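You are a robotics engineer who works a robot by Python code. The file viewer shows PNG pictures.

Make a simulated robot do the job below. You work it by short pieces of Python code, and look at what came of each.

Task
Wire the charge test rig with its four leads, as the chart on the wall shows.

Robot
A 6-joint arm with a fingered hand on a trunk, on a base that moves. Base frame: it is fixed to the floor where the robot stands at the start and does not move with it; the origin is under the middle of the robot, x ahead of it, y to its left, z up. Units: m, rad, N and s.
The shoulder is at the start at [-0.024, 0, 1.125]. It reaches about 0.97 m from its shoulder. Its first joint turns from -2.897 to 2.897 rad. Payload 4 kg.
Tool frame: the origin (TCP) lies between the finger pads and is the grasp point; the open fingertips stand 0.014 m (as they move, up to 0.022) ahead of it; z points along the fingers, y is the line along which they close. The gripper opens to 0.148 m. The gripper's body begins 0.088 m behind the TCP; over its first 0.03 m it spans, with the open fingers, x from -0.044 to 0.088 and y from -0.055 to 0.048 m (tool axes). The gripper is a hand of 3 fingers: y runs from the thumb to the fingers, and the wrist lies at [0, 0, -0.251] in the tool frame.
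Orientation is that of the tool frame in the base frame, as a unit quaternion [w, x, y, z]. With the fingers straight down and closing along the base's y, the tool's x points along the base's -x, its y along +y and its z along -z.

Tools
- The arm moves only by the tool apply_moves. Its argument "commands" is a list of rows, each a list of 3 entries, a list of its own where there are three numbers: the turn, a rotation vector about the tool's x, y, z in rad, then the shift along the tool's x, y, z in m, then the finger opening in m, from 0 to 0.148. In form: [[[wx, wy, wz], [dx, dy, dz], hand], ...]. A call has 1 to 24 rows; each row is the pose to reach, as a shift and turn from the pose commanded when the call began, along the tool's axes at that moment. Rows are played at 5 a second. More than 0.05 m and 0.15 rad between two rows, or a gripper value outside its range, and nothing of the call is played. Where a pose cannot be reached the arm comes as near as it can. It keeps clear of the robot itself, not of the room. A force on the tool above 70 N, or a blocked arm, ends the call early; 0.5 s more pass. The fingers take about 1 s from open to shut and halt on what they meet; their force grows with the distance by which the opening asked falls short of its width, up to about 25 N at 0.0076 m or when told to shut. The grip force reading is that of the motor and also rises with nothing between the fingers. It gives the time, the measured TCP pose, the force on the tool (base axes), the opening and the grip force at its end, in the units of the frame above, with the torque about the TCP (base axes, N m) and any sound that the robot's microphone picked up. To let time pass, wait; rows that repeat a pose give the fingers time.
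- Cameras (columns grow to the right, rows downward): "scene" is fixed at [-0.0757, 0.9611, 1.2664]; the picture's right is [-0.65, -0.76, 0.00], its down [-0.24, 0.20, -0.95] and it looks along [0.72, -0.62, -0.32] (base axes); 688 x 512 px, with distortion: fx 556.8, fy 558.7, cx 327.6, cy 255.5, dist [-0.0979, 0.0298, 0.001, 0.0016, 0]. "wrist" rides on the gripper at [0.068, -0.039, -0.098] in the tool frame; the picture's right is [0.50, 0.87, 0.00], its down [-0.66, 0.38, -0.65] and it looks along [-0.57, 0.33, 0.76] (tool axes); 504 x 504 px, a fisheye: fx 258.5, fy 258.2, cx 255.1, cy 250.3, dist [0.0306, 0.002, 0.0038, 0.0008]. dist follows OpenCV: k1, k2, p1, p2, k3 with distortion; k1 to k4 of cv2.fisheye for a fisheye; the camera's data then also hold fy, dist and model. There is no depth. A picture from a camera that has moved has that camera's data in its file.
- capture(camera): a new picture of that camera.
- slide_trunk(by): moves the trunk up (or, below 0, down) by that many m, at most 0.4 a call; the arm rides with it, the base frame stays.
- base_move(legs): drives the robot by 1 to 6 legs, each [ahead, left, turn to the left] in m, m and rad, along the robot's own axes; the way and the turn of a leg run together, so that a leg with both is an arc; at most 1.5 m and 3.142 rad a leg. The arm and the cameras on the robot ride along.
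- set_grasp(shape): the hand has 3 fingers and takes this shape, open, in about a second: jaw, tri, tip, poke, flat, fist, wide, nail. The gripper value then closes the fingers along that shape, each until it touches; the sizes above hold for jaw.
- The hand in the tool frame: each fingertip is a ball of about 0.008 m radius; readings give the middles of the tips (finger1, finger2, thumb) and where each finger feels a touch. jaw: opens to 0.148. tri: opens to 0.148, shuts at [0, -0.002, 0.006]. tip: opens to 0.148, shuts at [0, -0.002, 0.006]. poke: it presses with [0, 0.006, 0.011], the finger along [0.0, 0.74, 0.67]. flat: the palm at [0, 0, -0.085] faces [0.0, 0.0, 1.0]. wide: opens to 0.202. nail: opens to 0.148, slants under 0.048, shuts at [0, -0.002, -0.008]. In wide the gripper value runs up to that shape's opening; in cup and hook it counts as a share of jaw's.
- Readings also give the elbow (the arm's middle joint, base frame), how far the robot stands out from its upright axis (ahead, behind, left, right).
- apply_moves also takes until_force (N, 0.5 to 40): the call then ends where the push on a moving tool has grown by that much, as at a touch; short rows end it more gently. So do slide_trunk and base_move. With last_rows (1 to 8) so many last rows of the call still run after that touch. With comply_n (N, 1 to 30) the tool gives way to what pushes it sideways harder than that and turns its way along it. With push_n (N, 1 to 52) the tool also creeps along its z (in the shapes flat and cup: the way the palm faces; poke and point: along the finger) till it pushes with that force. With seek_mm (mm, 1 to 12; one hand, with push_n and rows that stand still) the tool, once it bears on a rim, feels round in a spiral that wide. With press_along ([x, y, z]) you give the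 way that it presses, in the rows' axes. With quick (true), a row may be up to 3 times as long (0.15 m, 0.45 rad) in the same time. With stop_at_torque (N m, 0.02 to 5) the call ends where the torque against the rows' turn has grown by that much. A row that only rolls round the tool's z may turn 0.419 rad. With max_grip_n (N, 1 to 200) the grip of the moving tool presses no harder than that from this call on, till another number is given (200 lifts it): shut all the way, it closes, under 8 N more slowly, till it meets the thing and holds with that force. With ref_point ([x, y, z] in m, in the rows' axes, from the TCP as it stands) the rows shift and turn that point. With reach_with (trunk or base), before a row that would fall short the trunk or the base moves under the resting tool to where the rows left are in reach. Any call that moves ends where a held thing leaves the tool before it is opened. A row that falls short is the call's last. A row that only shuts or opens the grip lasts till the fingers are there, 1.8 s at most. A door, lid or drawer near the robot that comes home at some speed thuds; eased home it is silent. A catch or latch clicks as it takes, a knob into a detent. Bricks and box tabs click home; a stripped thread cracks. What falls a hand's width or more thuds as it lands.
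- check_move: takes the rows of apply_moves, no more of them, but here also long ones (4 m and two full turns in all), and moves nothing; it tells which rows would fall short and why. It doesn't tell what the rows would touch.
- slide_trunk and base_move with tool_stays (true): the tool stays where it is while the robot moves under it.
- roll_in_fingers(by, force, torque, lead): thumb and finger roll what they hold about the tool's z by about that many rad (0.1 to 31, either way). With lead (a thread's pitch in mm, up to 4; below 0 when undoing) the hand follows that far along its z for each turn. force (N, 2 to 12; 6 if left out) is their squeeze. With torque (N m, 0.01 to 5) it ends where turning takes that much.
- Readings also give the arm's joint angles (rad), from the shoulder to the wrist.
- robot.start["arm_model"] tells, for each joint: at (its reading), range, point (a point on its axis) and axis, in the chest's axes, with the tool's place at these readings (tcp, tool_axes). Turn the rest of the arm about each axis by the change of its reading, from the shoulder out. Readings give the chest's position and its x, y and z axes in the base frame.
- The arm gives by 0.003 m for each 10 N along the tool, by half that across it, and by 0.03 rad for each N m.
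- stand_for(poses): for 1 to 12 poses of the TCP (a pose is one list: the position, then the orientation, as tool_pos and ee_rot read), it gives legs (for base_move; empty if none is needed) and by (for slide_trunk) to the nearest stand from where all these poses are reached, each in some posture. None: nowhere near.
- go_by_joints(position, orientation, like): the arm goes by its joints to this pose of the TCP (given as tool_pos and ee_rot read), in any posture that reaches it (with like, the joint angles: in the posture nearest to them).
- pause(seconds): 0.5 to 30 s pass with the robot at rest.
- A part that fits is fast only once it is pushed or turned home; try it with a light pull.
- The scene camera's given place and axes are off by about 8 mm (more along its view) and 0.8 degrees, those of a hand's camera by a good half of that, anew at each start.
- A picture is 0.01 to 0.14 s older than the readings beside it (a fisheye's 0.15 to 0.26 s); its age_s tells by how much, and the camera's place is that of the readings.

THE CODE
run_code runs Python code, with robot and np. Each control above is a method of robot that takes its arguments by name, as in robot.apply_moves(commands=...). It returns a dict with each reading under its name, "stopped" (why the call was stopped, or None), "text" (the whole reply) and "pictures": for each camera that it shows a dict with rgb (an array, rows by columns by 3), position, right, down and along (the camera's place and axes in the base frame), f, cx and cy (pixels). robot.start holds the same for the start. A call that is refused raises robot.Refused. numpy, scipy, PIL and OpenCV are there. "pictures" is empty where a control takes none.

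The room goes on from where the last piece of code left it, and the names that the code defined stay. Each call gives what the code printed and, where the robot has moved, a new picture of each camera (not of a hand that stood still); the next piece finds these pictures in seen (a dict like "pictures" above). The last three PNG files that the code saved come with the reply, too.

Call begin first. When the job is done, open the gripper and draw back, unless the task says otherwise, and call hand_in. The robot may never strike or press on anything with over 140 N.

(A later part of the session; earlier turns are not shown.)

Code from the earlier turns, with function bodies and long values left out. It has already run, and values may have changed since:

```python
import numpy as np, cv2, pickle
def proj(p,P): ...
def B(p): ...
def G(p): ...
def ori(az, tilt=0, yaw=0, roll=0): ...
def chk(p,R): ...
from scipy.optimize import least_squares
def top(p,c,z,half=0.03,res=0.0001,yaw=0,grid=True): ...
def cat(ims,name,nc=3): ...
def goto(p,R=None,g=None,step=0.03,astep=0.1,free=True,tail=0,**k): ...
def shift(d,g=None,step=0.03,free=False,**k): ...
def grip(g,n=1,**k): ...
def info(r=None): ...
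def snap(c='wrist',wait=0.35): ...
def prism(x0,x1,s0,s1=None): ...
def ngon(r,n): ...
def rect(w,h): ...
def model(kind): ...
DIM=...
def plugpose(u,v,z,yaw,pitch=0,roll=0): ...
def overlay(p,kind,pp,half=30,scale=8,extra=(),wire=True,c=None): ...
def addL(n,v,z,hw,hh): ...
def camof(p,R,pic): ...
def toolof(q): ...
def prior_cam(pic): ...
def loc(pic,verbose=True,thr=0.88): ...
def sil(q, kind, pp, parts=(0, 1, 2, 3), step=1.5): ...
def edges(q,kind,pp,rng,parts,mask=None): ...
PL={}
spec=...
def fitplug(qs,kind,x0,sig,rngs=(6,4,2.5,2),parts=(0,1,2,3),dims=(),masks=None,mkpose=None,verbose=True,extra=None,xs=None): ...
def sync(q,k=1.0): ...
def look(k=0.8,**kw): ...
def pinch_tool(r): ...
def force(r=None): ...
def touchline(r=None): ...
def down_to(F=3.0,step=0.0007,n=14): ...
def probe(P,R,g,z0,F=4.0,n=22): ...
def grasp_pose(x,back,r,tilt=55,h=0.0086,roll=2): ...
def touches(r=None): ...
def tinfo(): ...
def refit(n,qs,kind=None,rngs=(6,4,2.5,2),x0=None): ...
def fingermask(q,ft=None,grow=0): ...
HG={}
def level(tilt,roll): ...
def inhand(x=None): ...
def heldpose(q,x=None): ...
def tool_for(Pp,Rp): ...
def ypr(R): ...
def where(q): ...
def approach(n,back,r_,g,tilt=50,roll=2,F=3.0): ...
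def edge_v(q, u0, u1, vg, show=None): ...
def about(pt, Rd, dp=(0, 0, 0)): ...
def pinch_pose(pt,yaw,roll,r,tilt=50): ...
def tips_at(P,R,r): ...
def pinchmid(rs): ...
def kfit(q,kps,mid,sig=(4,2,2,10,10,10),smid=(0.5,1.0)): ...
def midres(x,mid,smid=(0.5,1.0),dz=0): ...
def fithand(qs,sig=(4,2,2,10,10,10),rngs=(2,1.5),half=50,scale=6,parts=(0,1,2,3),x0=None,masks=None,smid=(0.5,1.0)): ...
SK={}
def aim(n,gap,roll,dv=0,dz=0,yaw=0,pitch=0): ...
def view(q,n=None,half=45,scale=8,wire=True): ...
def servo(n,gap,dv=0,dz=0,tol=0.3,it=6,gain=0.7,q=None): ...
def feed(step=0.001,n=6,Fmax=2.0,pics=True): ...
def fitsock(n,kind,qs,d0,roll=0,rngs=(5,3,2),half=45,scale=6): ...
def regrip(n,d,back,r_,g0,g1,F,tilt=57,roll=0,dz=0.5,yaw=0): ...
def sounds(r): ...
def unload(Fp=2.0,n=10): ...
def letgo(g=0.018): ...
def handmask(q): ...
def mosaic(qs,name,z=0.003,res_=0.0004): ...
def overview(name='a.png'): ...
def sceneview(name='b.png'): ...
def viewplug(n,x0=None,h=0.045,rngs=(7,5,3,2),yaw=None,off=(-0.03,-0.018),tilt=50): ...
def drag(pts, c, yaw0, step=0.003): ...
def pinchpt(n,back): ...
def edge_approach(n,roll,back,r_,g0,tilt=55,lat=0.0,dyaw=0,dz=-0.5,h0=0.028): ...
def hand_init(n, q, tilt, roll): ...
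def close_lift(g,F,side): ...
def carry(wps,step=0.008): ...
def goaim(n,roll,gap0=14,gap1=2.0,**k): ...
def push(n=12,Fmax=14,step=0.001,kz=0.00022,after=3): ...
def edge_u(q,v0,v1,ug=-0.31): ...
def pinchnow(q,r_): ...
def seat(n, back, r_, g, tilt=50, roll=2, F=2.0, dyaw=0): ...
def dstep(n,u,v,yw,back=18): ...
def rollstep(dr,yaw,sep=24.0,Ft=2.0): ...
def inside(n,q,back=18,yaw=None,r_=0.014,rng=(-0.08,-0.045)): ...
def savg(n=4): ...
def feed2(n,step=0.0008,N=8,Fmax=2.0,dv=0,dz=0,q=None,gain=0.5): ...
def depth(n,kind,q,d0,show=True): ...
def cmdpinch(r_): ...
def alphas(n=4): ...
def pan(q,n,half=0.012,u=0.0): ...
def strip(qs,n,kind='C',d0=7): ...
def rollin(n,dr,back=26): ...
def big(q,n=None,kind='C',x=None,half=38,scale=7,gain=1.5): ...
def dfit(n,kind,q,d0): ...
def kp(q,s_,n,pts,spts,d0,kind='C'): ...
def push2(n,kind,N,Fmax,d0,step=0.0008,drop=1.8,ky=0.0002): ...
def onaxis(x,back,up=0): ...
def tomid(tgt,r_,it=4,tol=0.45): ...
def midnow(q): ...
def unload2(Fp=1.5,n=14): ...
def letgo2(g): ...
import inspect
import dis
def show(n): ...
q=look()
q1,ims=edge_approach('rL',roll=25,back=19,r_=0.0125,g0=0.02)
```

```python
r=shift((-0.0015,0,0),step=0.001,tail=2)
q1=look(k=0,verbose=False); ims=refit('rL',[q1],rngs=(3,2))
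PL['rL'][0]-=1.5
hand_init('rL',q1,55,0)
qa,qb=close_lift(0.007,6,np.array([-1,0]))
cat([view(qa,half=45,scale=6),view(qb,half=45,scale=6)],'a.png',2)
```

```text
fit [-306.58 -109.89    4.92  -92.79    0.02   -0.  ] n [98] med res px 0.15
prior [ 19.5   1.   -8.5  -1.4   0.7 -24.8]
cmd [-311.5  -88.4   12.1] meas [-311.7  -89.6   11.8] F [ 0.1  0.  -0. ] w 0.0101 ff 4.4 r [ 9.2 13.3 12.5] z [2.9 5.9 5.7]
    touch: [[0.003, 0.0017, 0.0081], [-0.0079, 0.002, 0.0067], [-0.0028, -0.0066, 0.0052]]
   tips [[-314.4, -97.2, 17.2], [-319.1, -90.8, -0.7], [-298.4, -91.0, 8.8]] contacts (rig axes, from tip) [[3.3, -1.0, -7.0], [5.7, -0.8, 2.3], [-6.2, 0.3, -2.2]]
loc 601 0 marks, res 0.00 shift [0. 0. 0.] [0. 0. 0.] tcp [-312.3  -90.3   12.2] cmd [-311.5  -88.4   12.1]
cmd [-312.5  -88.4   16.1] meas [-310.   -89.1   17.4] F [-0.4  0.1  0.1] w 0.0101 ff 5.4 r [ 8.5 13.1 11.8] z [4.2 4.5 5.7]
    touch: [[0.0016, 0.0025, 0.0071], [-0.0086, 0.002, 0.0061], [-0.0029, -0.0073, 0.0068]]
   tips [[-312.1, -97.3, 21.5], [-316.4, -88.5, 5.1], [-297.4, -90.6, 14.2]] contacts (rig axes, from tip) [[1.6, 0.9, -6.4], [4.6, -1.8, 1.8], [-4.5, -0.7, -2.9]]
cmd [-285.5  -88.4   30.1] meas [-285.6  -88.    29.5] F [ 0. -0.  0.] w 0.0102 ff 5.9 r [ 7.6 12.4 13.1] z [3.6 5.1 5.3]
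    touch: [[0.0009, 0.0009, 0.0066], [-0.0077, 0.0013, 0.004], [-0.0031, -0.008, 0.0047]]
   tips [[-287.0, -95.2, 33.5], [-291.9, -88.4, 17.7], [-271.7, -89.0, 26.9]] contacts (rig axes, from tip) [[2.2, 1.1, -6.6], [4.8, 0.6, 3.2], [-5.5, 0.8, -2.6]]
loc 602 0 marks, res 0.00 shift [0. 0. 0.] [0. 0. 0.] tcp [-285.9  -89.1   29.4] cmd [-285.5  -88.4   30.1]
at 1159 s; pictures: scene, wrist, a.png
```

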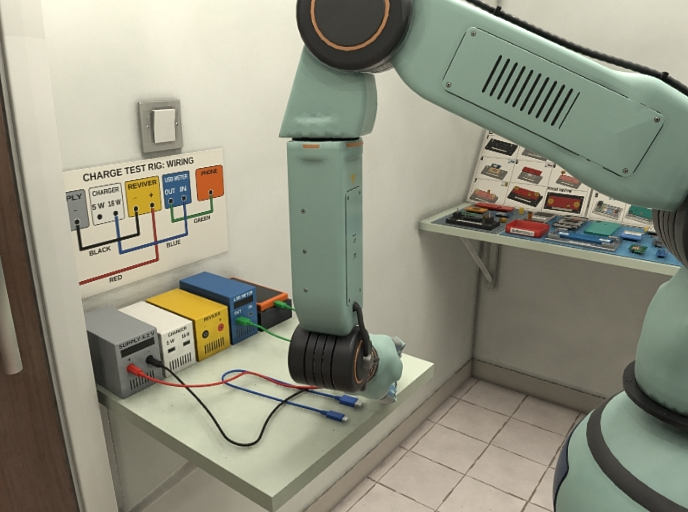

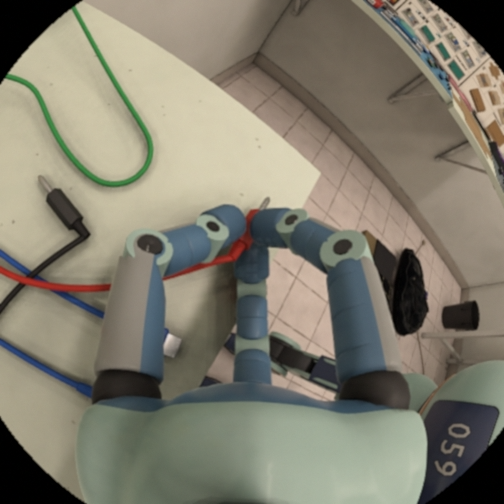

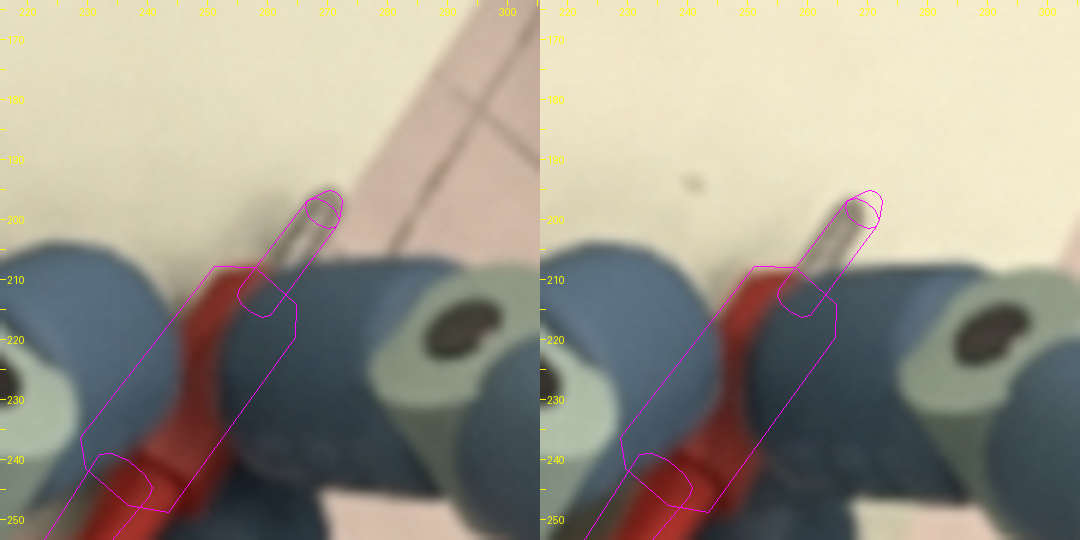

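```python
ok=carry([((-0.275,-0.085,0.055),ori(30,55,-90,20)),
 ((-0.24,-0.07,0.07),ori(30,55,-65,10)),
 ((-0.19,-0.05,0.07),ori(30,55,-35,0)),
 ((-0.14,-0.03,0.07),ori(30,55,-10,-8)),
 ((-0.10,-0.02,0.065),ori(30,55,0,-12))])
q=look(); info(); tinfo()
cat([view(q,half=45,scale=8)],'a.png',1)
```

```text
carry (-0.275, -0.085, 0.055) F [ 0.5 -0.  -0.5] ff 5.4 [ 7.6 12.4 13.1] [1, 1, 1]
carry (-0.24, -0.07, 0.07) F [-1.4  0.4 -0.2] ff 6.1 [ 8.4 12.4 13.1] [1, 1, 1]
carry (-0.19, -0.05, 0.07) F [-0.2  0.  -0.7] ff 5.8 [ 8.4 12.4 11.8] [1, 1, 1]
carry (-0.14, -0.03, 0.07) F [0.4 0.2 0.4] ff 6.0 [ 8.4 12.4 11.8] [1, 1, 1]
carry (-0.1, -0.02, 0.065) F [ 0.2 -0.2  0.9] ff 6.1 [ 8.4 12.4 11.8] [1, 1, 1]
loc 603 13 marks, res 0.09 shift [-2.6   0.59  1.17] [  5.1  -1.1 -15.1] tcp [-102.7  -23.3   66.5] cmd [-99.9 -20.9  64.9]
cmd [-102.1  -22.8   66.1] meas [-99.6 -22.9  64.6] F [ 0.2 -0.2  0.9] w 0.0109 ff 6.1 r [ 8.4 12.4 11.8] z [3.9 5.1 4.6]
    touch: [[-0.0004, 0.0009, 0.0068], [-0.0078, 0.0013, 0.0057], [-0.0028, -0.0087, 0.0044]]
   tips [[-91.6, -22.0, 69.1], [-99.1, -35.1, 58.9], [-99.4, -14.6, 55.0]] contacts (rig axes, from tip) [[-2.4, -2.7, -8.1], [0.7, 5.5, -1.3], [-0.6, -4.0, 0.4]]
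at 1169 s; pictures: scene, wrist, a.png
```

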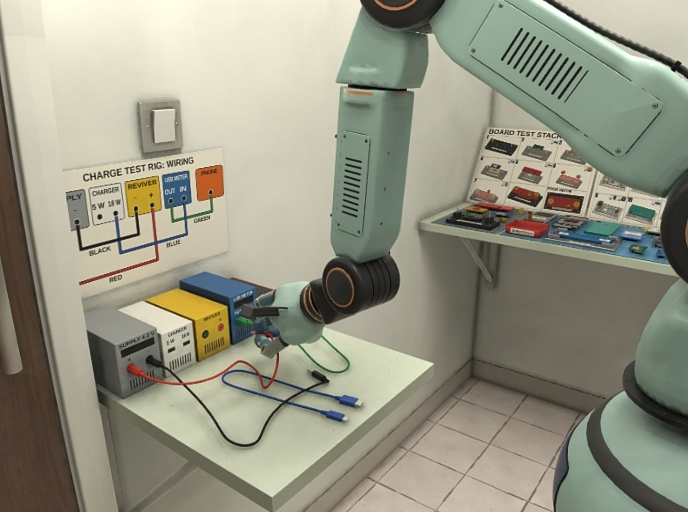

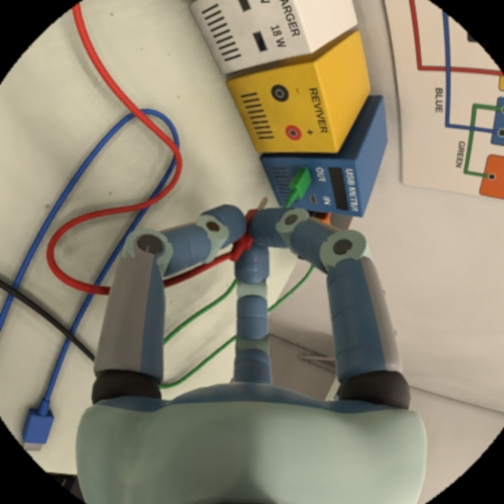

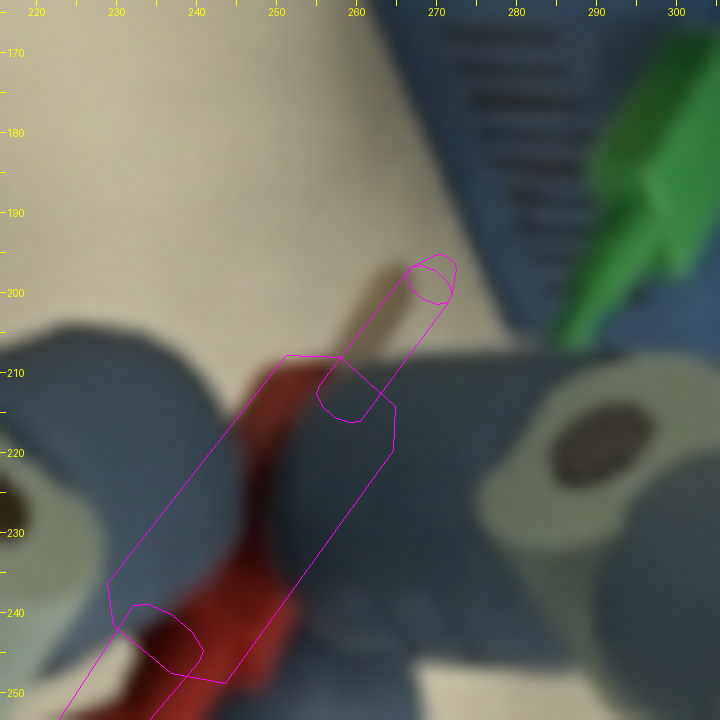

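```python
for c in kfit.__code__.co_consts:
    if hasattr(c,'co_code'):
        print(' '.join((i.argrepr or i.opname) for i in dis.get_instructions(c)))
show('midres'); show('fithand'); show('pinchmid')
ims=fithand([q],rngs=(4,3,2,1.5))
cat(ims,'a.png',1)
```

```text
COPY_FREE_VARS RESUME heldpose + NULL q x CALL UNPACK_SEQUENCE P, R kps GET_ITER X uv SWAP BUILD_LIST SWAP GET_ITER to L2 UNPACK_SEQUENCE X, uv proj + NULL q P, R np array + NULL|self X CALL @ 1000 / + CALL uv - 0.4 / LIST_APPEND to L1 END_FOR POP_TOP o X uv np concatenate + NULL|self o, x x0 - np array + NULL|self sig CALL / midres + NULL x mid smid CALL BUILD_LIST + CALL RETURN_VALUE SWAP POP_TOP SWAP uv X RERAISE
midres (x, mid, smid=(0.5, 1.0), dz=0) inhand + NULL x call1 unpack_sequence =>a, b; HG 'L' [] =>L, mid; a - b None None slice2 0 tuple2 [] @ =>t, L; .T a, b None None slice2 0 tuple2 [] t * + mid - @ 1000 * =>d; np .array + NULL|self d 1 [] smid 0 [] / d 2 [] HG .get + NULL|self 'dz' 0 call2 - smid 1 [] / list2 call1 return_value 

fithand (qs, sig=(4, 2, 2, 10, 10, 10), rngs=(2, 1.5), half=50, scale=6, parts=(0, 1, 2, 3), x0=None, masks=None, smid=(0.5, 1.0)) pinchmid + NULL qs get_iter q swap list0 swap get_iter for_iter:to L2 =>q, q; 'r' [] list_append jump_backward:to L1 end_for ; swap =>q; call1 =>mid; fitplug + NULL qs HG 'kind' [] x0 pop_jump_if_not_none:to L3 HG 'x0' [] jump_forward:to L4 x0 sig, rngs parts <code object <lambda> at 0x7fbc10711370, file "<string>", line 19> make_function HG .get + NULL|self 'x' call1 masks mid smid tuple2 <code object <lambda> at 0x7fbc107b8210, file "<string>", line 19> make_function set_function_attribute:closure ('rngs', 'parts', 'mkpose', 'xs', 'masks', 'extra') call10 HG 'x' =>; print + NULL '   off the pinch middle (left, up)' midres + NULL HG 'x'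 [] mid (1, 1) call3 .round + NULL|self 2 call1 call2 ; qs get_iter q swap list0 swap get_iter for_iter:to L6 =>q; overlay + NULL q HG 'kind' [] heldpose + NULL q call1 half, scale ('half', 'scale') call5 list_append jump_backward:to L5 end_for ; swap =>q; return_value swap ; swap =>q; reraise swap ; swap =>q; reraise 

pinchmid (rs) list0 =>m; rs get_iter for_iter:to L2 =>r; touches + NULL r call1 =>t; np .array + NULL|self r 'fingertips' [] call1 =>f; m .append + NULL|self f 1 [] f 2 [] + 2 / call1 ; jump_backward:to L1 end_for ; np .mean + NULL|self m 0 call2 return_value 

fit [ 19.09   1.84  -8.51   4.64   3.9  -18.98] n [50] med res px 0.58
   off the pinch middle (left, up) [ 0.61 -1.93]
at 1169 s; pictures: a.png
```

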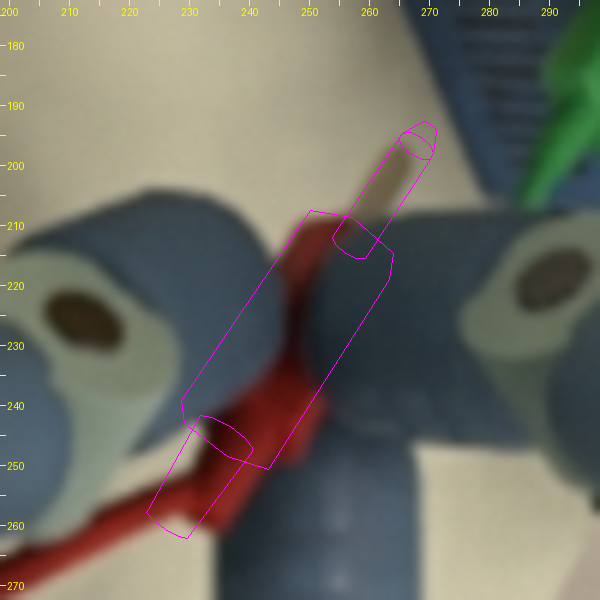

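```python
m=model('B'); 
for p_ in m: print(np.array(p_[0] if isinstance(p_,(tuple,list)) else p_).round(4).min(0),np.array(p_[0] if isinstance(p_,(tuple,list)) else p_).round(4).max(0))
show('savg'); show('big'); show('kp'); show('overlay')
s=savg(4)
P,R=heldpose(q)
cat([overlay(s,'B',(P,R),half=30,scale=10,wire=False),overlay(s,'B',(P,R),half=30,scale=10)],'a.png',2)
```

```text
[-0.0232 -0.0053 -0.0046] [0.     0.0053 0.0046]
[ 0.     -0.002  -0.0019] [0.0135 0.002  0.0019]
[ 0.0135 -0.002  -0.0019] [0.016  0.002  0.0019]
[-0.0332 -0.003  -0.0029] [-0.0232  0.003   0.0029]
savg (n=4) range + NULL n call1 get_iter i swap list0 swap get_iter for_iter:to L2 =>i; C + NULL snap + NULL 'scene' 0.1 call2 call1 list_append jump_backward:to L1 end_for ; =>ss; =>i; dict + NULL ss 0 [] call1 =>s_; np .mean + NULL|self ss get_iter s swap list0 swap get_iter for_iter:to L4 =>s, s; 'rgb' [] list_append jump_backward:to L3 end_for ; swap =>s; 0 call2 .astype + NULL|self np .uint8 call1 s_ 'rgb' =>; s_ return_value swap ; swap =>i; reraise swap ; swap =>s; reraise 

big (q, n=None, kind='C', x=None, half=38, scale=7, gain=1.5) overlay + NULL q, kind x pop_jump_if_none:to L1 plugpose + NULL x call0 jump_forward:to L2 heldpose + NULL q call1 half, scale np .array + NULL|self 246 228.0 list2 call1 x None is_op n to_bool pop_jump_if_false:to L3 B + NULL SK n [] call1 list1 jump_forward:to L4 list0 ('half', 'scale', 'c', 'wire', 'extra') call8 =>im; np .clip + NULL|self im, gain * 0 255 call3 .astype + NULL|self np .uint8 call1 return_value 

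kp (q, s_, n, pts, spts, d0, kind='C') SK n [] 1000 * =>c; n tuple1 <code object pose_ at 0x7fbc0a0892f0, file "code147", line 4> make_function set_function_attribute:closure =>pose_; d0 pose_ pts q s_ spts tuple6 <code object f at 0x561005f60210, file "code147", line 6> make_function set_function_attribute:closure =>f; least_squares + NULL f d0 0 0 0 list4 call2 =>s; print + NULL 'gap,yaw,pitch,roll' s .x .round + NULL|self 1 call1 s .fun .round + NULL|self 1 call1 call3 ; pose_ s .x call1 unpack_sequence =>P, R; np .r_ G + NULL P call1 1000 * ypr + NULL R call1 tuple2 [] return_value 

overlay (p, kind, pp, half=30, scale=8, extra=(), wire=True, c=None) pp unpack_sequence =>P, R; c pop_jump_if_not_none:to L1 proj + NULL p, P R list0 (-0.008, 0, 0) list_extend @ + call2 =>c; int + NULL c 0 [] half - call1 int + NULL c 1 [] half - call1 swap =>x0; =>y0; Image .fromarray + NULL|self p 'rgb' [] call1 .crop + NULL|self x0 y0 x0 2 half * + y0 2 half * + tuple4 call1 .resize + NULL|self 2 half * scale * tuple1 2 * Image .BICUBIC call2 =>im; ImageDraw .Draw + NULL|self im call1 =>d; scale x0 y0 tuple3 <code object <lambda> at 0x7fbc1102c690, file "<string>", line 18> make_function set_function_attribute:closure =>f; wire to_bool pop_jump_if_false:to L8 model + NULL kind call1 get_iter for_iter:to L7 =>part; f proj + NULL p, P part, R .T @ + call2 call1 =>uv; cv2 .convexHull + NULL|self uv .astype + NULL|self np .float32 call1 call1 None None slice2 0 tuple2 [] =>h; d .line + NULL|self h get_iter x swap list0 swap get_iter for_iter:to L4 =>x; tuple + NULL x call1 list_append jump_backward:to L3 end_for ; swap =>x; tuple + NULL h 0 [] call1 list1 + kind 'x' compare_op:bool(!=) pop_jump_if_false:to L5 (255, 0, 255) jump_forward:to L6 0 ('fill',) call2 ; jump_backward:to L2 end_for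 ; extra get_iter for_iter:to L10 =>e; f proj + NULL p e call2 call1 unpack_sequence =>X; =>Y; d .line + NULL|self X 6 - Y tuple2 X 6 + Y tuple2 list2 (0, 255, 255) ('fill',) call2 ; d .line + NULL|self X Y 6 - tuple2 X Y 6 + tuple2 list2 (0, 255, 255) ('fill',) call2 ; jump_backward:to L9 end_for ; range + NULL x0 5 // 1 + 5 * x0 2 half * + 5 call3 get_iter for_iter:to L13 =>x; x x0 - 0.5 + scale * =>X; d .line + NULL|self X 0 tuple2 X 5 tuple2 list2 (255, 255, 0) ('fill',) call2 ; x 10 % 0 compare_op:bool(==) pop_jump_if_true:to L12 jump_backward:to L11 d .text + NULL|self X 8 - 6 tuple2 str + NULL x call1 (255, 255, 0) ('fill',) call3 ; jump_backward:to L11 end_for ; range + NULL y0 5 // 1 + 5 * y0 2 half * + 5 call3 get_iter for_iter:to L16 =>y; y y0 - 0.5 + scale * =>Y; d .line + NULL|self 0 Y tuple2 5 Y tuple2 list2 (255, 255, 0) ('fill',) call2 ; y 10 % 0 compare_op:bool(==) pop_jump_if_true:to L15 jump_backward:to L14 d .text + NULL|self 7 Y 5 - tuple2 str + NULL y call1 (255, 255, 0) ('fill',) call3 ; jump_backward:to L14 end_for ; np .array + NULL|self im call1 return_value swap ; swap =>x; reraise
at 1169 s; pictures: a.png
```

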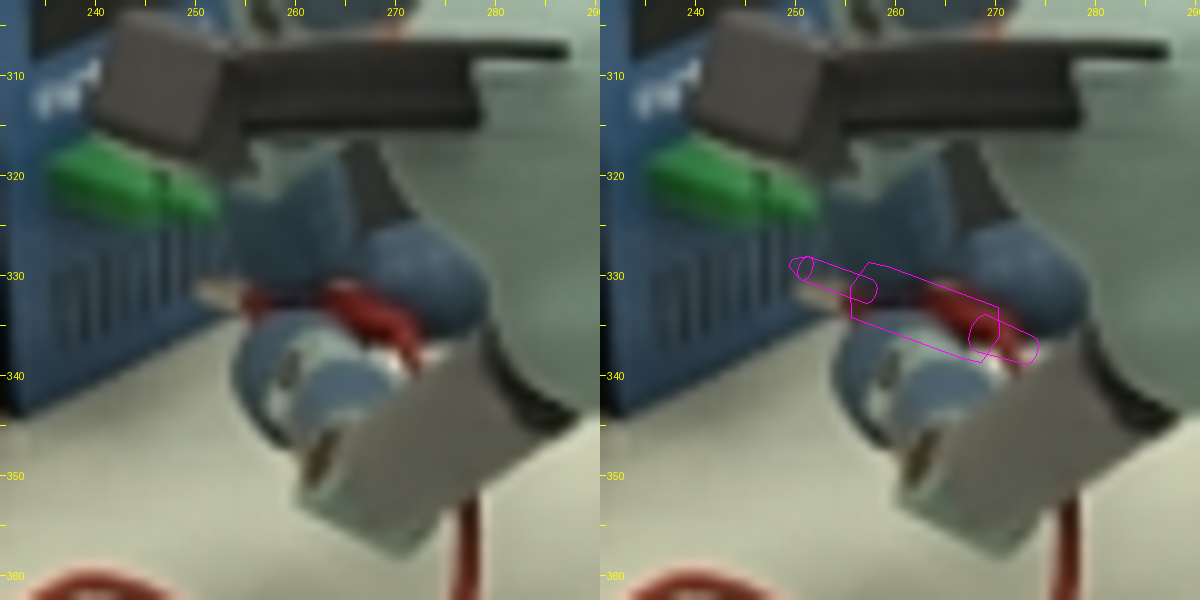

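```python
def kfit2(q,kps,s_,sps,sig=(4,2,2,10,10,10),smid=(0.5,1.5)):
    x0=np.array(HG['x0'],float); mid=pinchmid([q['r']])
    def f(x):
        P,R=heldpose(q,x)
        o=[(proj(q,P+R@np.array(X)/1000)-uv)/0.5 for X,uv in kps]
        o+=[(proj(s_,P+R@np.array(X)/1000)-uv)/0.7 for X,uv in sps]
        return np.concatenate(o+[(x-x0)/np.array(sig),midres(x,mid,smid)])
    s=least_squares(f,x0); HG['x']=s.x; print('kfit2',s.x.round(2),s.fun.round(1))
kfit2(q,[((14.5,0,0),(265.0,199.5)),((-33.2,0,0),(232.5,256)),((3,0,0),(259.3,208.5))],s,[((15.5,0,0),(250.2,331.0)),((-33.2,0,0),(271.4,336.2))])
cat([overlay(q,'B',heldpose(q),half=50,scale=6),overlay(s,'B',heldpose(q),half=30,scale=10)],'a.png',2)
```

```text
kfit2 [ 21.36  -0.1  -11.52  -0.52  -8.3  -24.84] [ 1.1 -2.9  0.2 -0.5 -1.3  3.   1.7 -0.4  0.1 -1.1  0.5 -0.6 -1.5  0.1 -0.9  0.   0.7 -0.4]
at 1169 s; pictures: a.png
```

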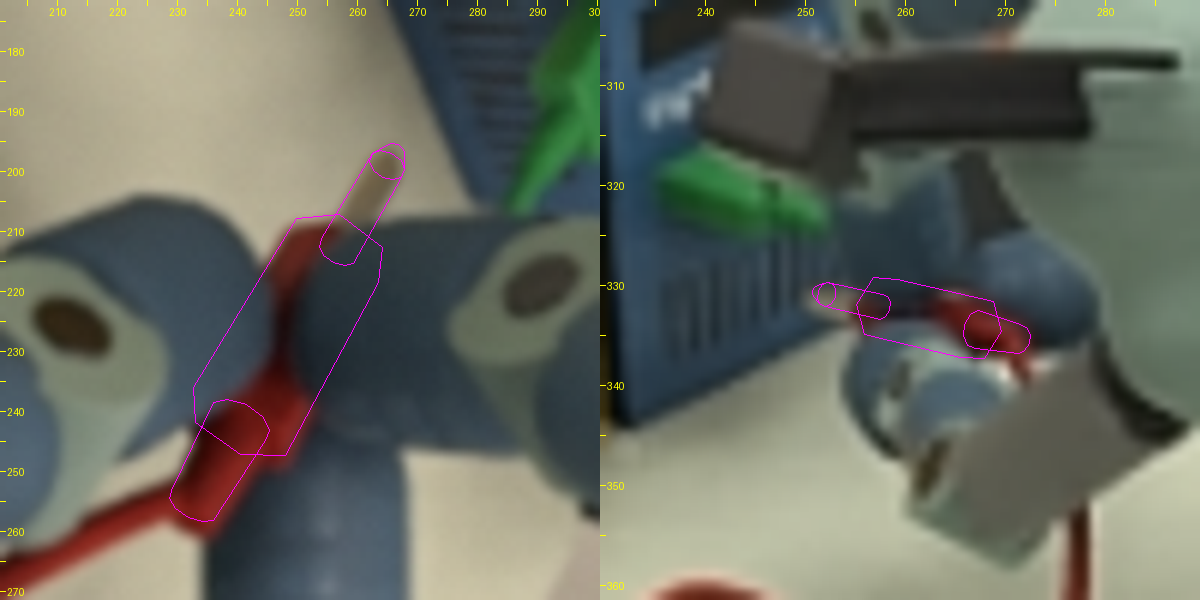

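```python
HG['x'][0]-=0.5
P,R=aim('R+',2,-42); print(G(P)*1000, tips_at(P,R,0.0125).round(1)); print(chk(P,R))
q=goaim('R+',-42)
info(); tinfo()
s=savg(3)
cat([view(q,'R+',half=50,scale=6),overlay(s,'B',heldpose(q),half=30,scale=10,extra=[B(SK['R+'])])],'a.png',2)
```

```text
[-40.3059 -14.8528  52.9765] [[-29.3 -12.2  61. ]
 [-37.7 -27.6  48.3]
 [-37.9  -6.9  41.9]]
every row is in reach
fingertips at the last pose, as now bent (base frame): [[0.682, 0.538, 0.877], [0.679, 0.523, 0.867], [0.675, 0.542, 0.861]]
loc 608 8 marks, res 0.09 shift [-0.22 -1.47 -0.4 ] [ 1.1  2.4 -0.8] tcp [-49.  -13.5  53.9] cmd [-52.3 -14.9  56. ]
   plug shoulder [-26.68 -15.65  45.84] nose [-10.68 -15.44  45.78] yaw/pitch/roll [  0.8  -0.2 -42.1]
cmd [-50.3 -14.1  54.8] meas [-48.9 -11.1  53.8] F [-0.4  0.2 -0.4] w 0.0091 ff 4.3 r [ 8.4 12.6 12. ] z [3.9 5.7 5.8]
    touch: [[0.0019, 0.0015, 0.0072], [-0.0067, 0.002, 0.0068], [-0.002, -0.0066, 0.0062]]
   err [ 1.04 -0.51  0.39] [  0.2  -0.2 -42.1]
   err [ 0.36 -1.3  -0.79] [  0.2  -0.1 -42.1]
   err [ 0.02  0.04 -0.35] [  0.2  -0.1 -42.1]
   err [ 0.08 -0.13 -0.36] [  0.2  -0.1 -42.1]
   err [ 0.08 -0.13 -0.37] [  0.2  -0.1 -42.1]
   err [ 1.    0.55 -0.32] [  0.2  -0.1 -42.1]
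cmd [-41.7 -16.3  51.9] meas [-41.  -13.9  52.1] F [-0.2  0.1  0.1] w 0.0091 ff 3.8 r [ 8.4 12.6 12. ] z [3.9 5.7 5.8]
    touch: [[0.0017, 0.0012, 0.0072], [-0.0071, 0.0017, 0.0058], [-0.003, -0.0064, 0.0063]]
   tips [[-33.8, -12.1, 57.6], [-38.2, -26.9, 48.5], [-38.7, -6.4, 41.4]] contacts (rig axes, from tip) [[0.1, -2.3, -6.8], [0.0, 6.1, -1.9], [0.6, -6.1, 1.8]]
at 1176 s; pictures: scene, wrist, a.png
```

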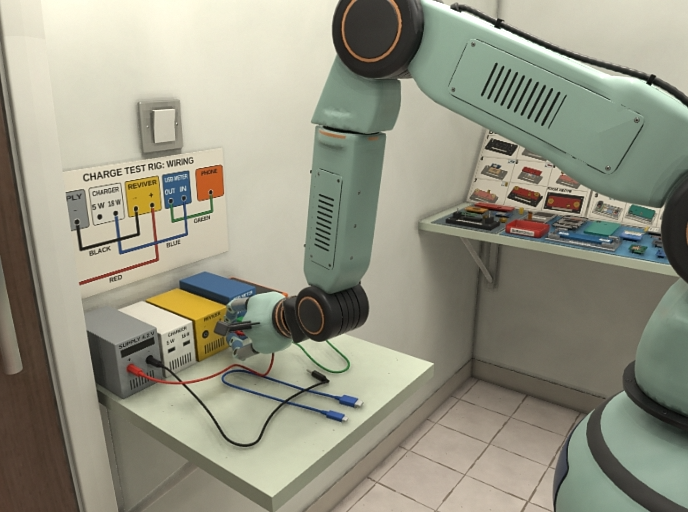

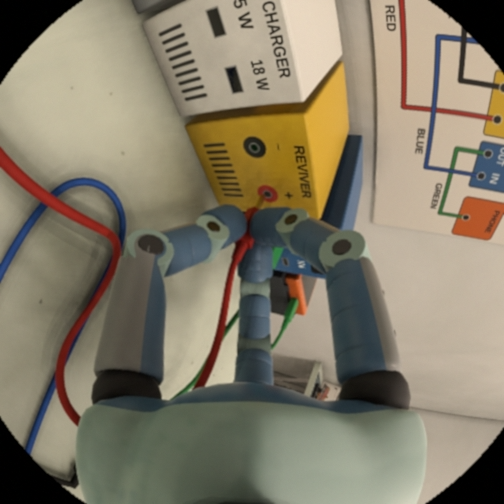

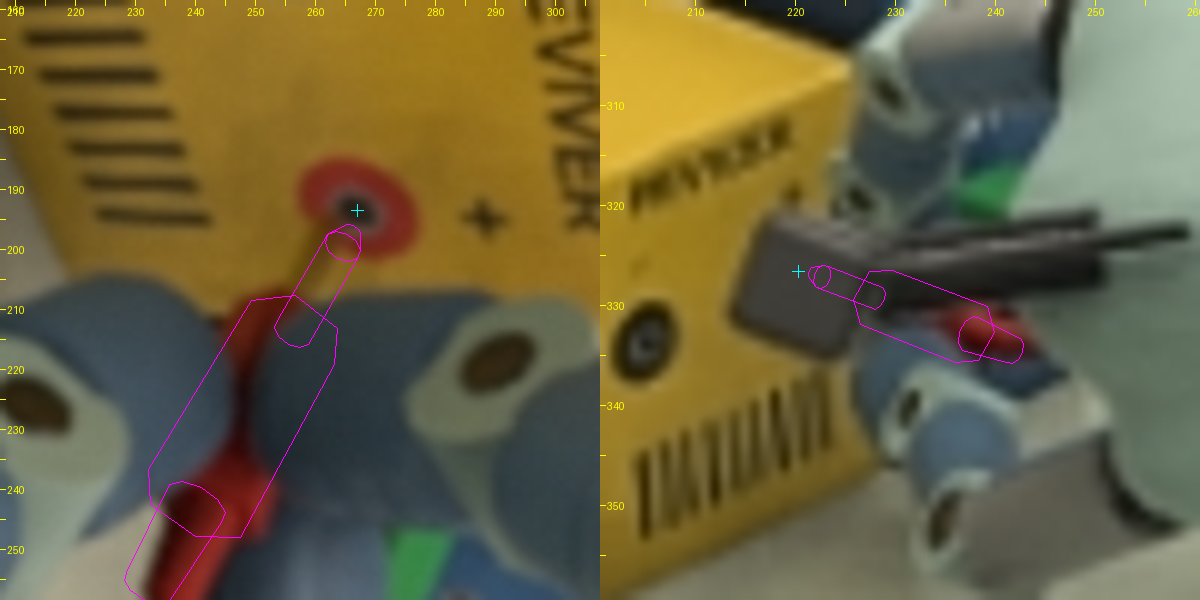

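```python
out=feed(0.001,8,2.0)
q=out[-1] if isinstance(out[-1],dict) else look()
cat([big(q,'R+','B',gain=1.4),view(q,'R+',half=38,scale=7)],'a.png',2)
```

```text
nose [ -1.5 -17.9  45.4] F [-0.2 -0.3 -0.5] ff 4.1 r [ 8.4 12.5 12. ] [1, 1, 1] []
nose [ -0.8 -17.3  45.3] F [ 0.5  0.3 -0.1] ff 4.3 r [ 8.4 12.5 12. ] [1, 1, 1] []
nose [  0.1 -16.7  45.2] F [-0.6 -0.3  0.4] ff 4.2 r [ 8.4 12.5 12. ] [1, 1, 1] []
nose [  0.5 -16.9  44.5] F [-2.7 -0.1  0.2] ff 5.7 r [ 8.4 11.9 12. ] [1, 1, 1] []
at 1180 s; pictures: scene, wrist, a.png
```

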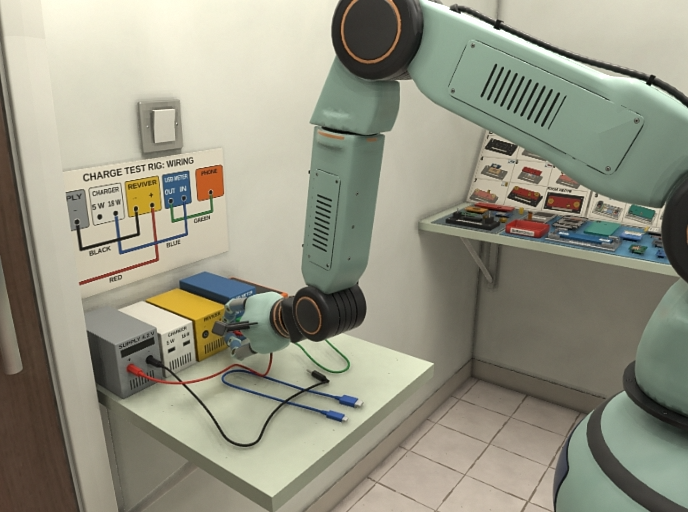

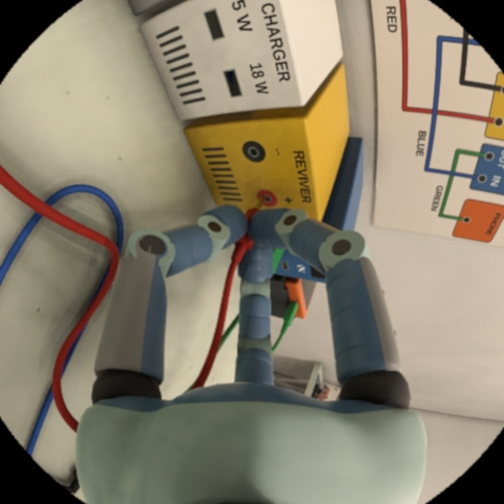

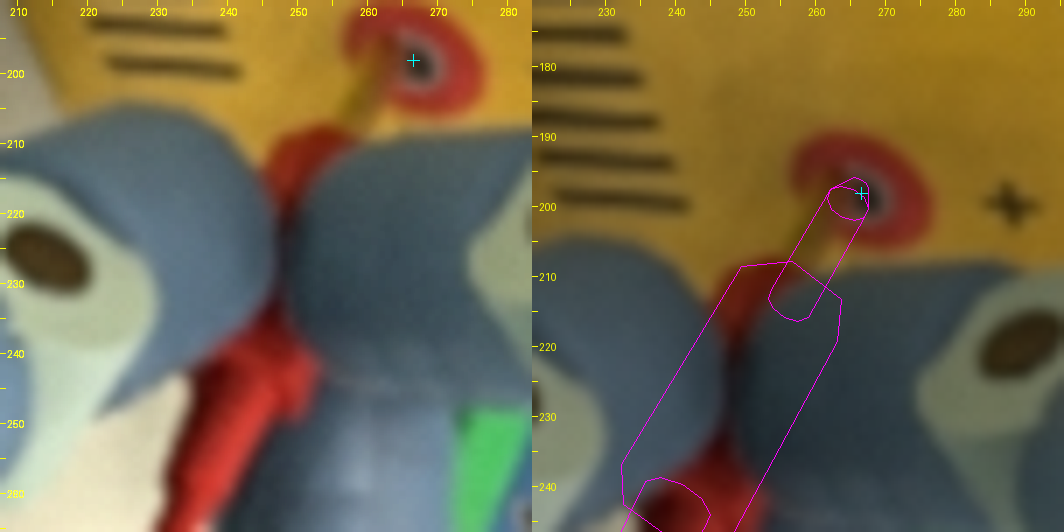

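```python
def zoom(q,c,half=16,scale=18,gain=1.6,kind='B',wire=False,extra=()):
    im=overlay(q,kind,heldpose(q),half=half,scale=scale,c=np.array(c,float),wire=wire,extra=extra)
    return np.clip(im*gain,0,255).astype(np.uint8)
qt=look(k=0)
r=shift((-0.003,0,0),tail=3); q=look(k=0); info()
cat([zoom(qt,(262,202)),zoom(q,(262,202))],'a.png',2)
for d in [(0,0,0),(0,0.001,0),(0,0,0.001),(-0.001,0,0)]: print(proj(qt,B(SK['R+']+np.array(d))).round(2))
```

```text
loc 622 7 marks, res 0.23 shift [ 0.18 -0.39  0.16] [-0.5  2.9 -0.3] tcp [-37.7 -14.6  52.7] cmd [-37.7 -16.3  51.9]
loc 623 7 marks, res 0.13 shift [-1.17 -0.46 -0.47] [ 0.9  2.7 -0.4] tcp [-40.1 -15.   52.6] cmd [-40.7 -16.3  51.9]
cmd [-40.7 -16.3  51.9] meas [-38.5 -14.   53. ] F [ 0.2  0.2 -0.2] w 0.0084 ff 3.3 r [ 8.4 11.8 12. ] z [3.9 6.3 5.8]
    touch: [[0.001, 0.0011, 0.007], [-0.0066, 0.002, 0.0062], [-0.0033, -0.0072, 0.0059]]
[266.53 198.13]
[266.19 196.91]
[267.96 198.24]
[265.95 199.11]
at 1181 s; pictures: scene, wrist, a.png
```

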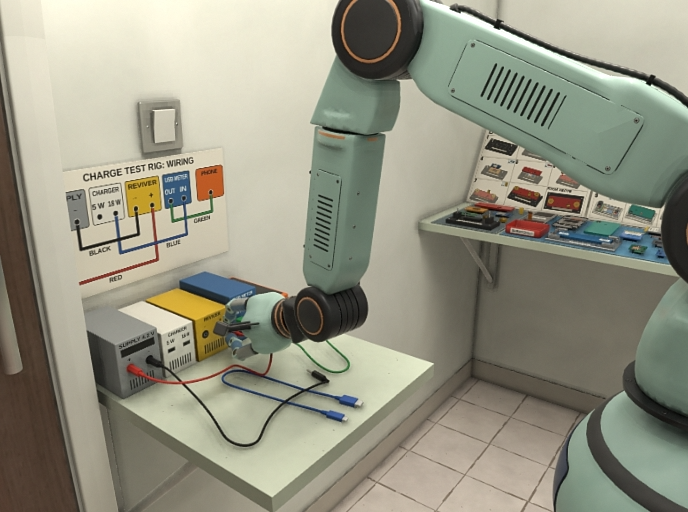

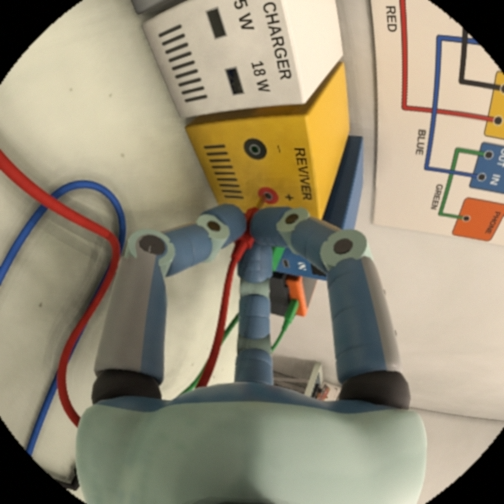

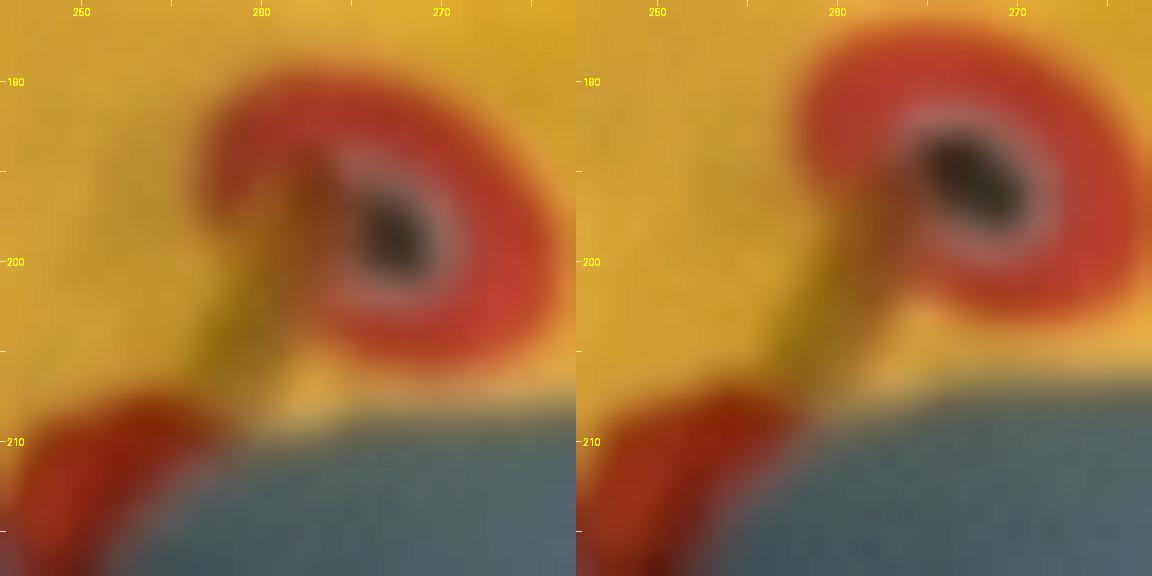

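```python
r=grip(0.004,3,max_grip_n=7); info(); tinfo()
q=look(k=0); s=savg(3)
cat([zoom(q,(250,228),half=40,scale=9,gain=1.5),overlay(s,'B',heldpose(q),half=24,scale=15,wire=False)],'a.png',2)
print(toolof(qt)[0]-toolof(q)[0])
```

```text
cmd [-40.7 -16.3  51.9] meas [-38.5 -14.   53. ] F [-0.1 -0.2  0.1] w 0.0086 ff 4.8 r [ 8.4 11.5 12. ] z [3.9 5.4 5.8]
    touch: [[0.0019, 0.0011, 0.0056], [-0.0067, 0.0024, 0.0059], [-0.0024, -0.0068, 0.0047]]
   tips [[-31.3, -12.2, 58.5], [-35.2, -26.1, 50.7], [-36.1, -6.5, 42.3]] contacts (rig axes, from tip) [[-1.3, -1.9, -6.0], [0.0, 4.9, -2.5], [-0.7, -5.2, 2.6]]
loc 624 8 marks, res 0.14 shift [-1.12 -0.47 -0.44] [ 0.5  2.9 -0.4] tcp [-40.1 -15.1  52.7] cmd [-40.7 -16.3  51.9]
[ 0.0022  0.0009 -0.    ]
at 1182 s; pictures: scene, wrist, a.png
```

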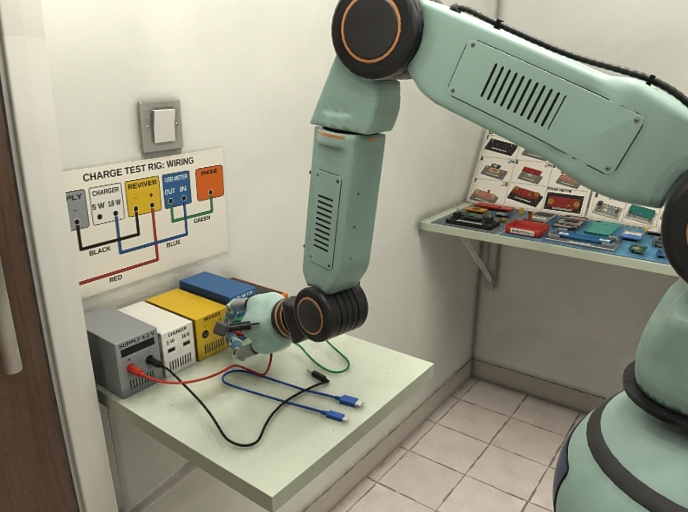

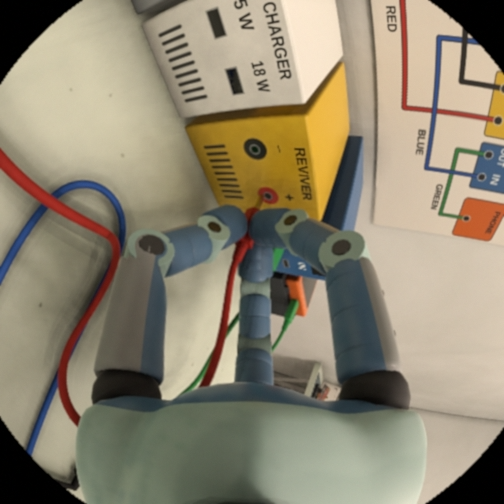

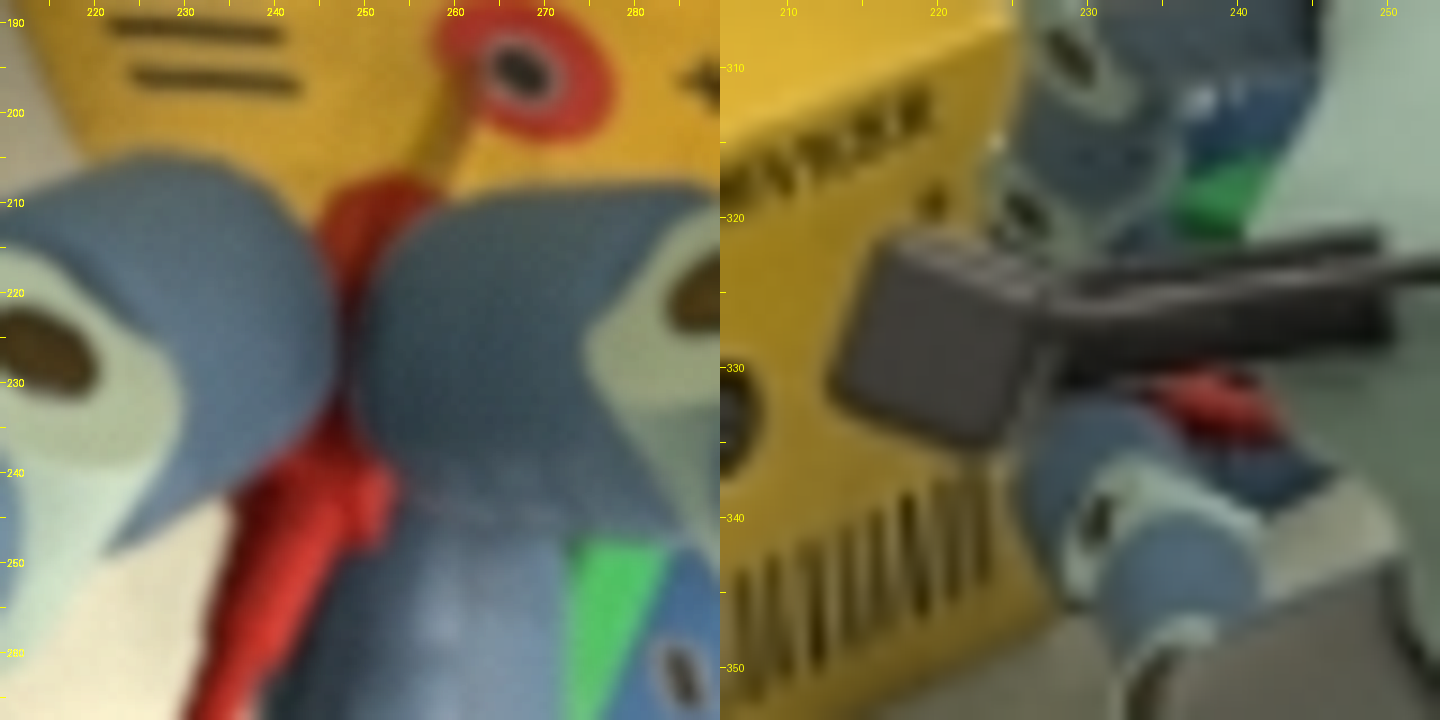

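```python
HG['x0']=HG['x'].copy()
kfit2(q,[((16,0,0),(261.4,195.2)),((3,0,0),(257.0,207.0)),((-23.2,0,0),(243,243.0)),((-33.2,0,0),(236.5,259))],s,[((-33.2,0,0),(242.5,333.8))],smid=(0.7,1.5))
where(q)
cat([zoom(q,(250,228),half=40,scale=9,gain=1.5,wire=True),overlay(s,'B',heldpose(q),half=24,scale=15,wire=True)],'a.png',2)
```

```text
kfit2 [ 20.64   1.46 -11.55   5.26 -12.09 -24.84] [ 1.3 -2.4 -1.5  3.3 -0.6  0.6  0.7 -1.1 -1.4 -0.8 -0.1  0.8 -0.   0.6 -0.4  0.  -0.1 -0.2]
   plug shoulder [-18.01 -15.92  44.05] nose [ -2.13 -14.67  42.53] yaw/pitch/roll [  4.5  -5.5 -42.9]
at 1182 s; pictures: a.png
```

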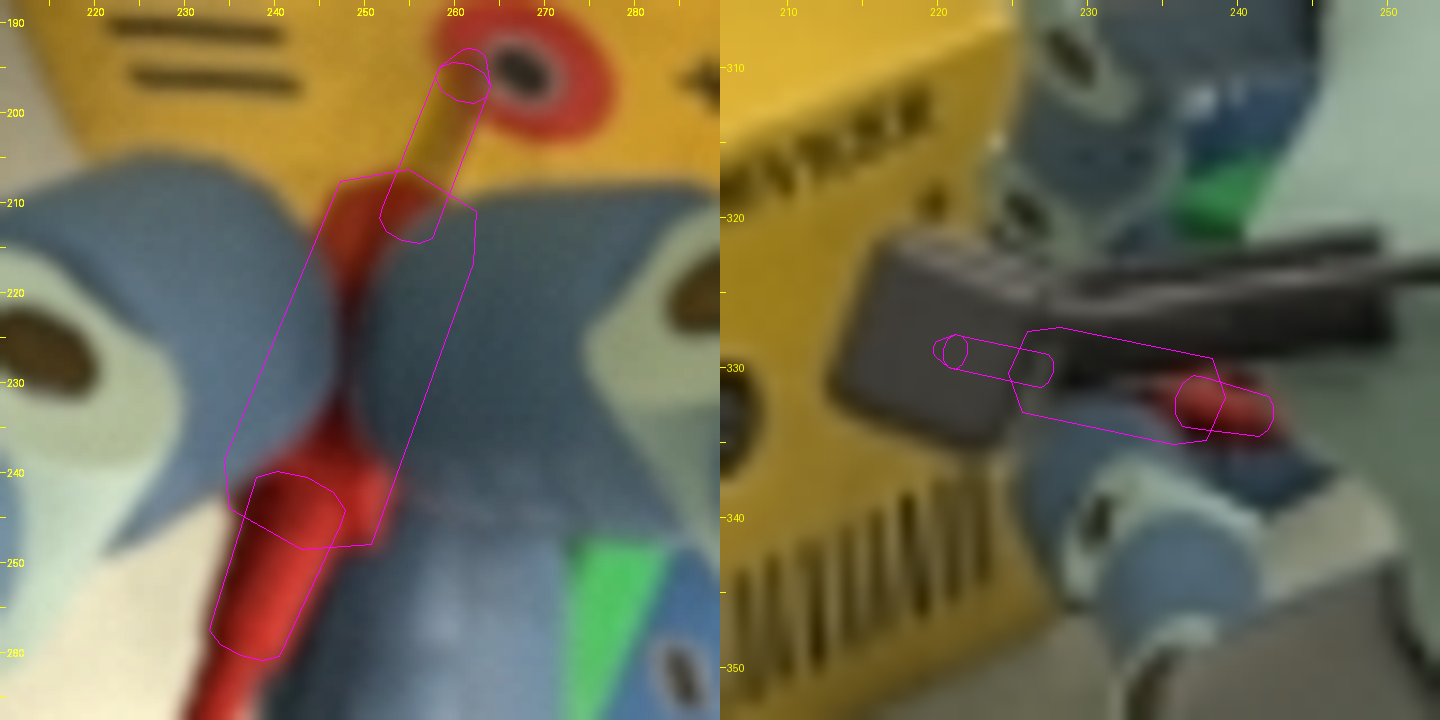

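```python
P,R=aim('R+',4,-43); print(chk(P,R))
r=goto(P,R,step=0.002,astep=0.02,tail=2,free=False)
q=servo('R+',1.5,tol=0.35); info()
q=look(k=0)
cat([zoom(q,(250,228),half=40,scale=9,gain=1.5,wire=True),zoom(q,(262,202),half=18,scale=20)],'a.png',2)
```

```text
every row is in reach
fingertips at the last pose, as now bent (base frame): [[0.677, 0.536, 0.877], [0.677, 0.521, 0.869], [0.674, 0.541, 0.861]]
   err [ 1.91 -1.8   0.52] [ -0.   -0.2 -43.1]
   err [ 0.82 -0.06  0.47] [  0.   -0.1 -43.1]
   err [ 0.25  0.67 -0.67] [  0.   -0.1 -43.1]
   err [ 0.86 -0.15 -0.58] [ -0.   -0.1 -43.1]
   err [-0.03 -0.67 -0.51] [ -0.   -0.2 -43.1]
   err [-0.52  0.01 -0.58] [ -0.   -0.1 -43.1]
cmd [-40.  -16.1  50.9] meas [-39.7 -13.6  50.3] F [ 0.2  0.4 -0. ] w 0.0082 ff 5.0 r [ 8.4 10.7 12. ] z [3.9 5.9 5.8]
    touch: [[0.0007, 0.0004, 0.0063], [-0.0067, 0.0022, 0.0057], [-0.002, -0.0068, 0.0059]]
loc 634 7 marks, res 0.20 shift [-0.46 -0.31  0.84] [0.2 0.8 0.3] tcp [-39.6 -14.6  52. ] cmd [-40.  -16.1  50.9]
at 1187 s; pictures: scene, wrist, a.png
```

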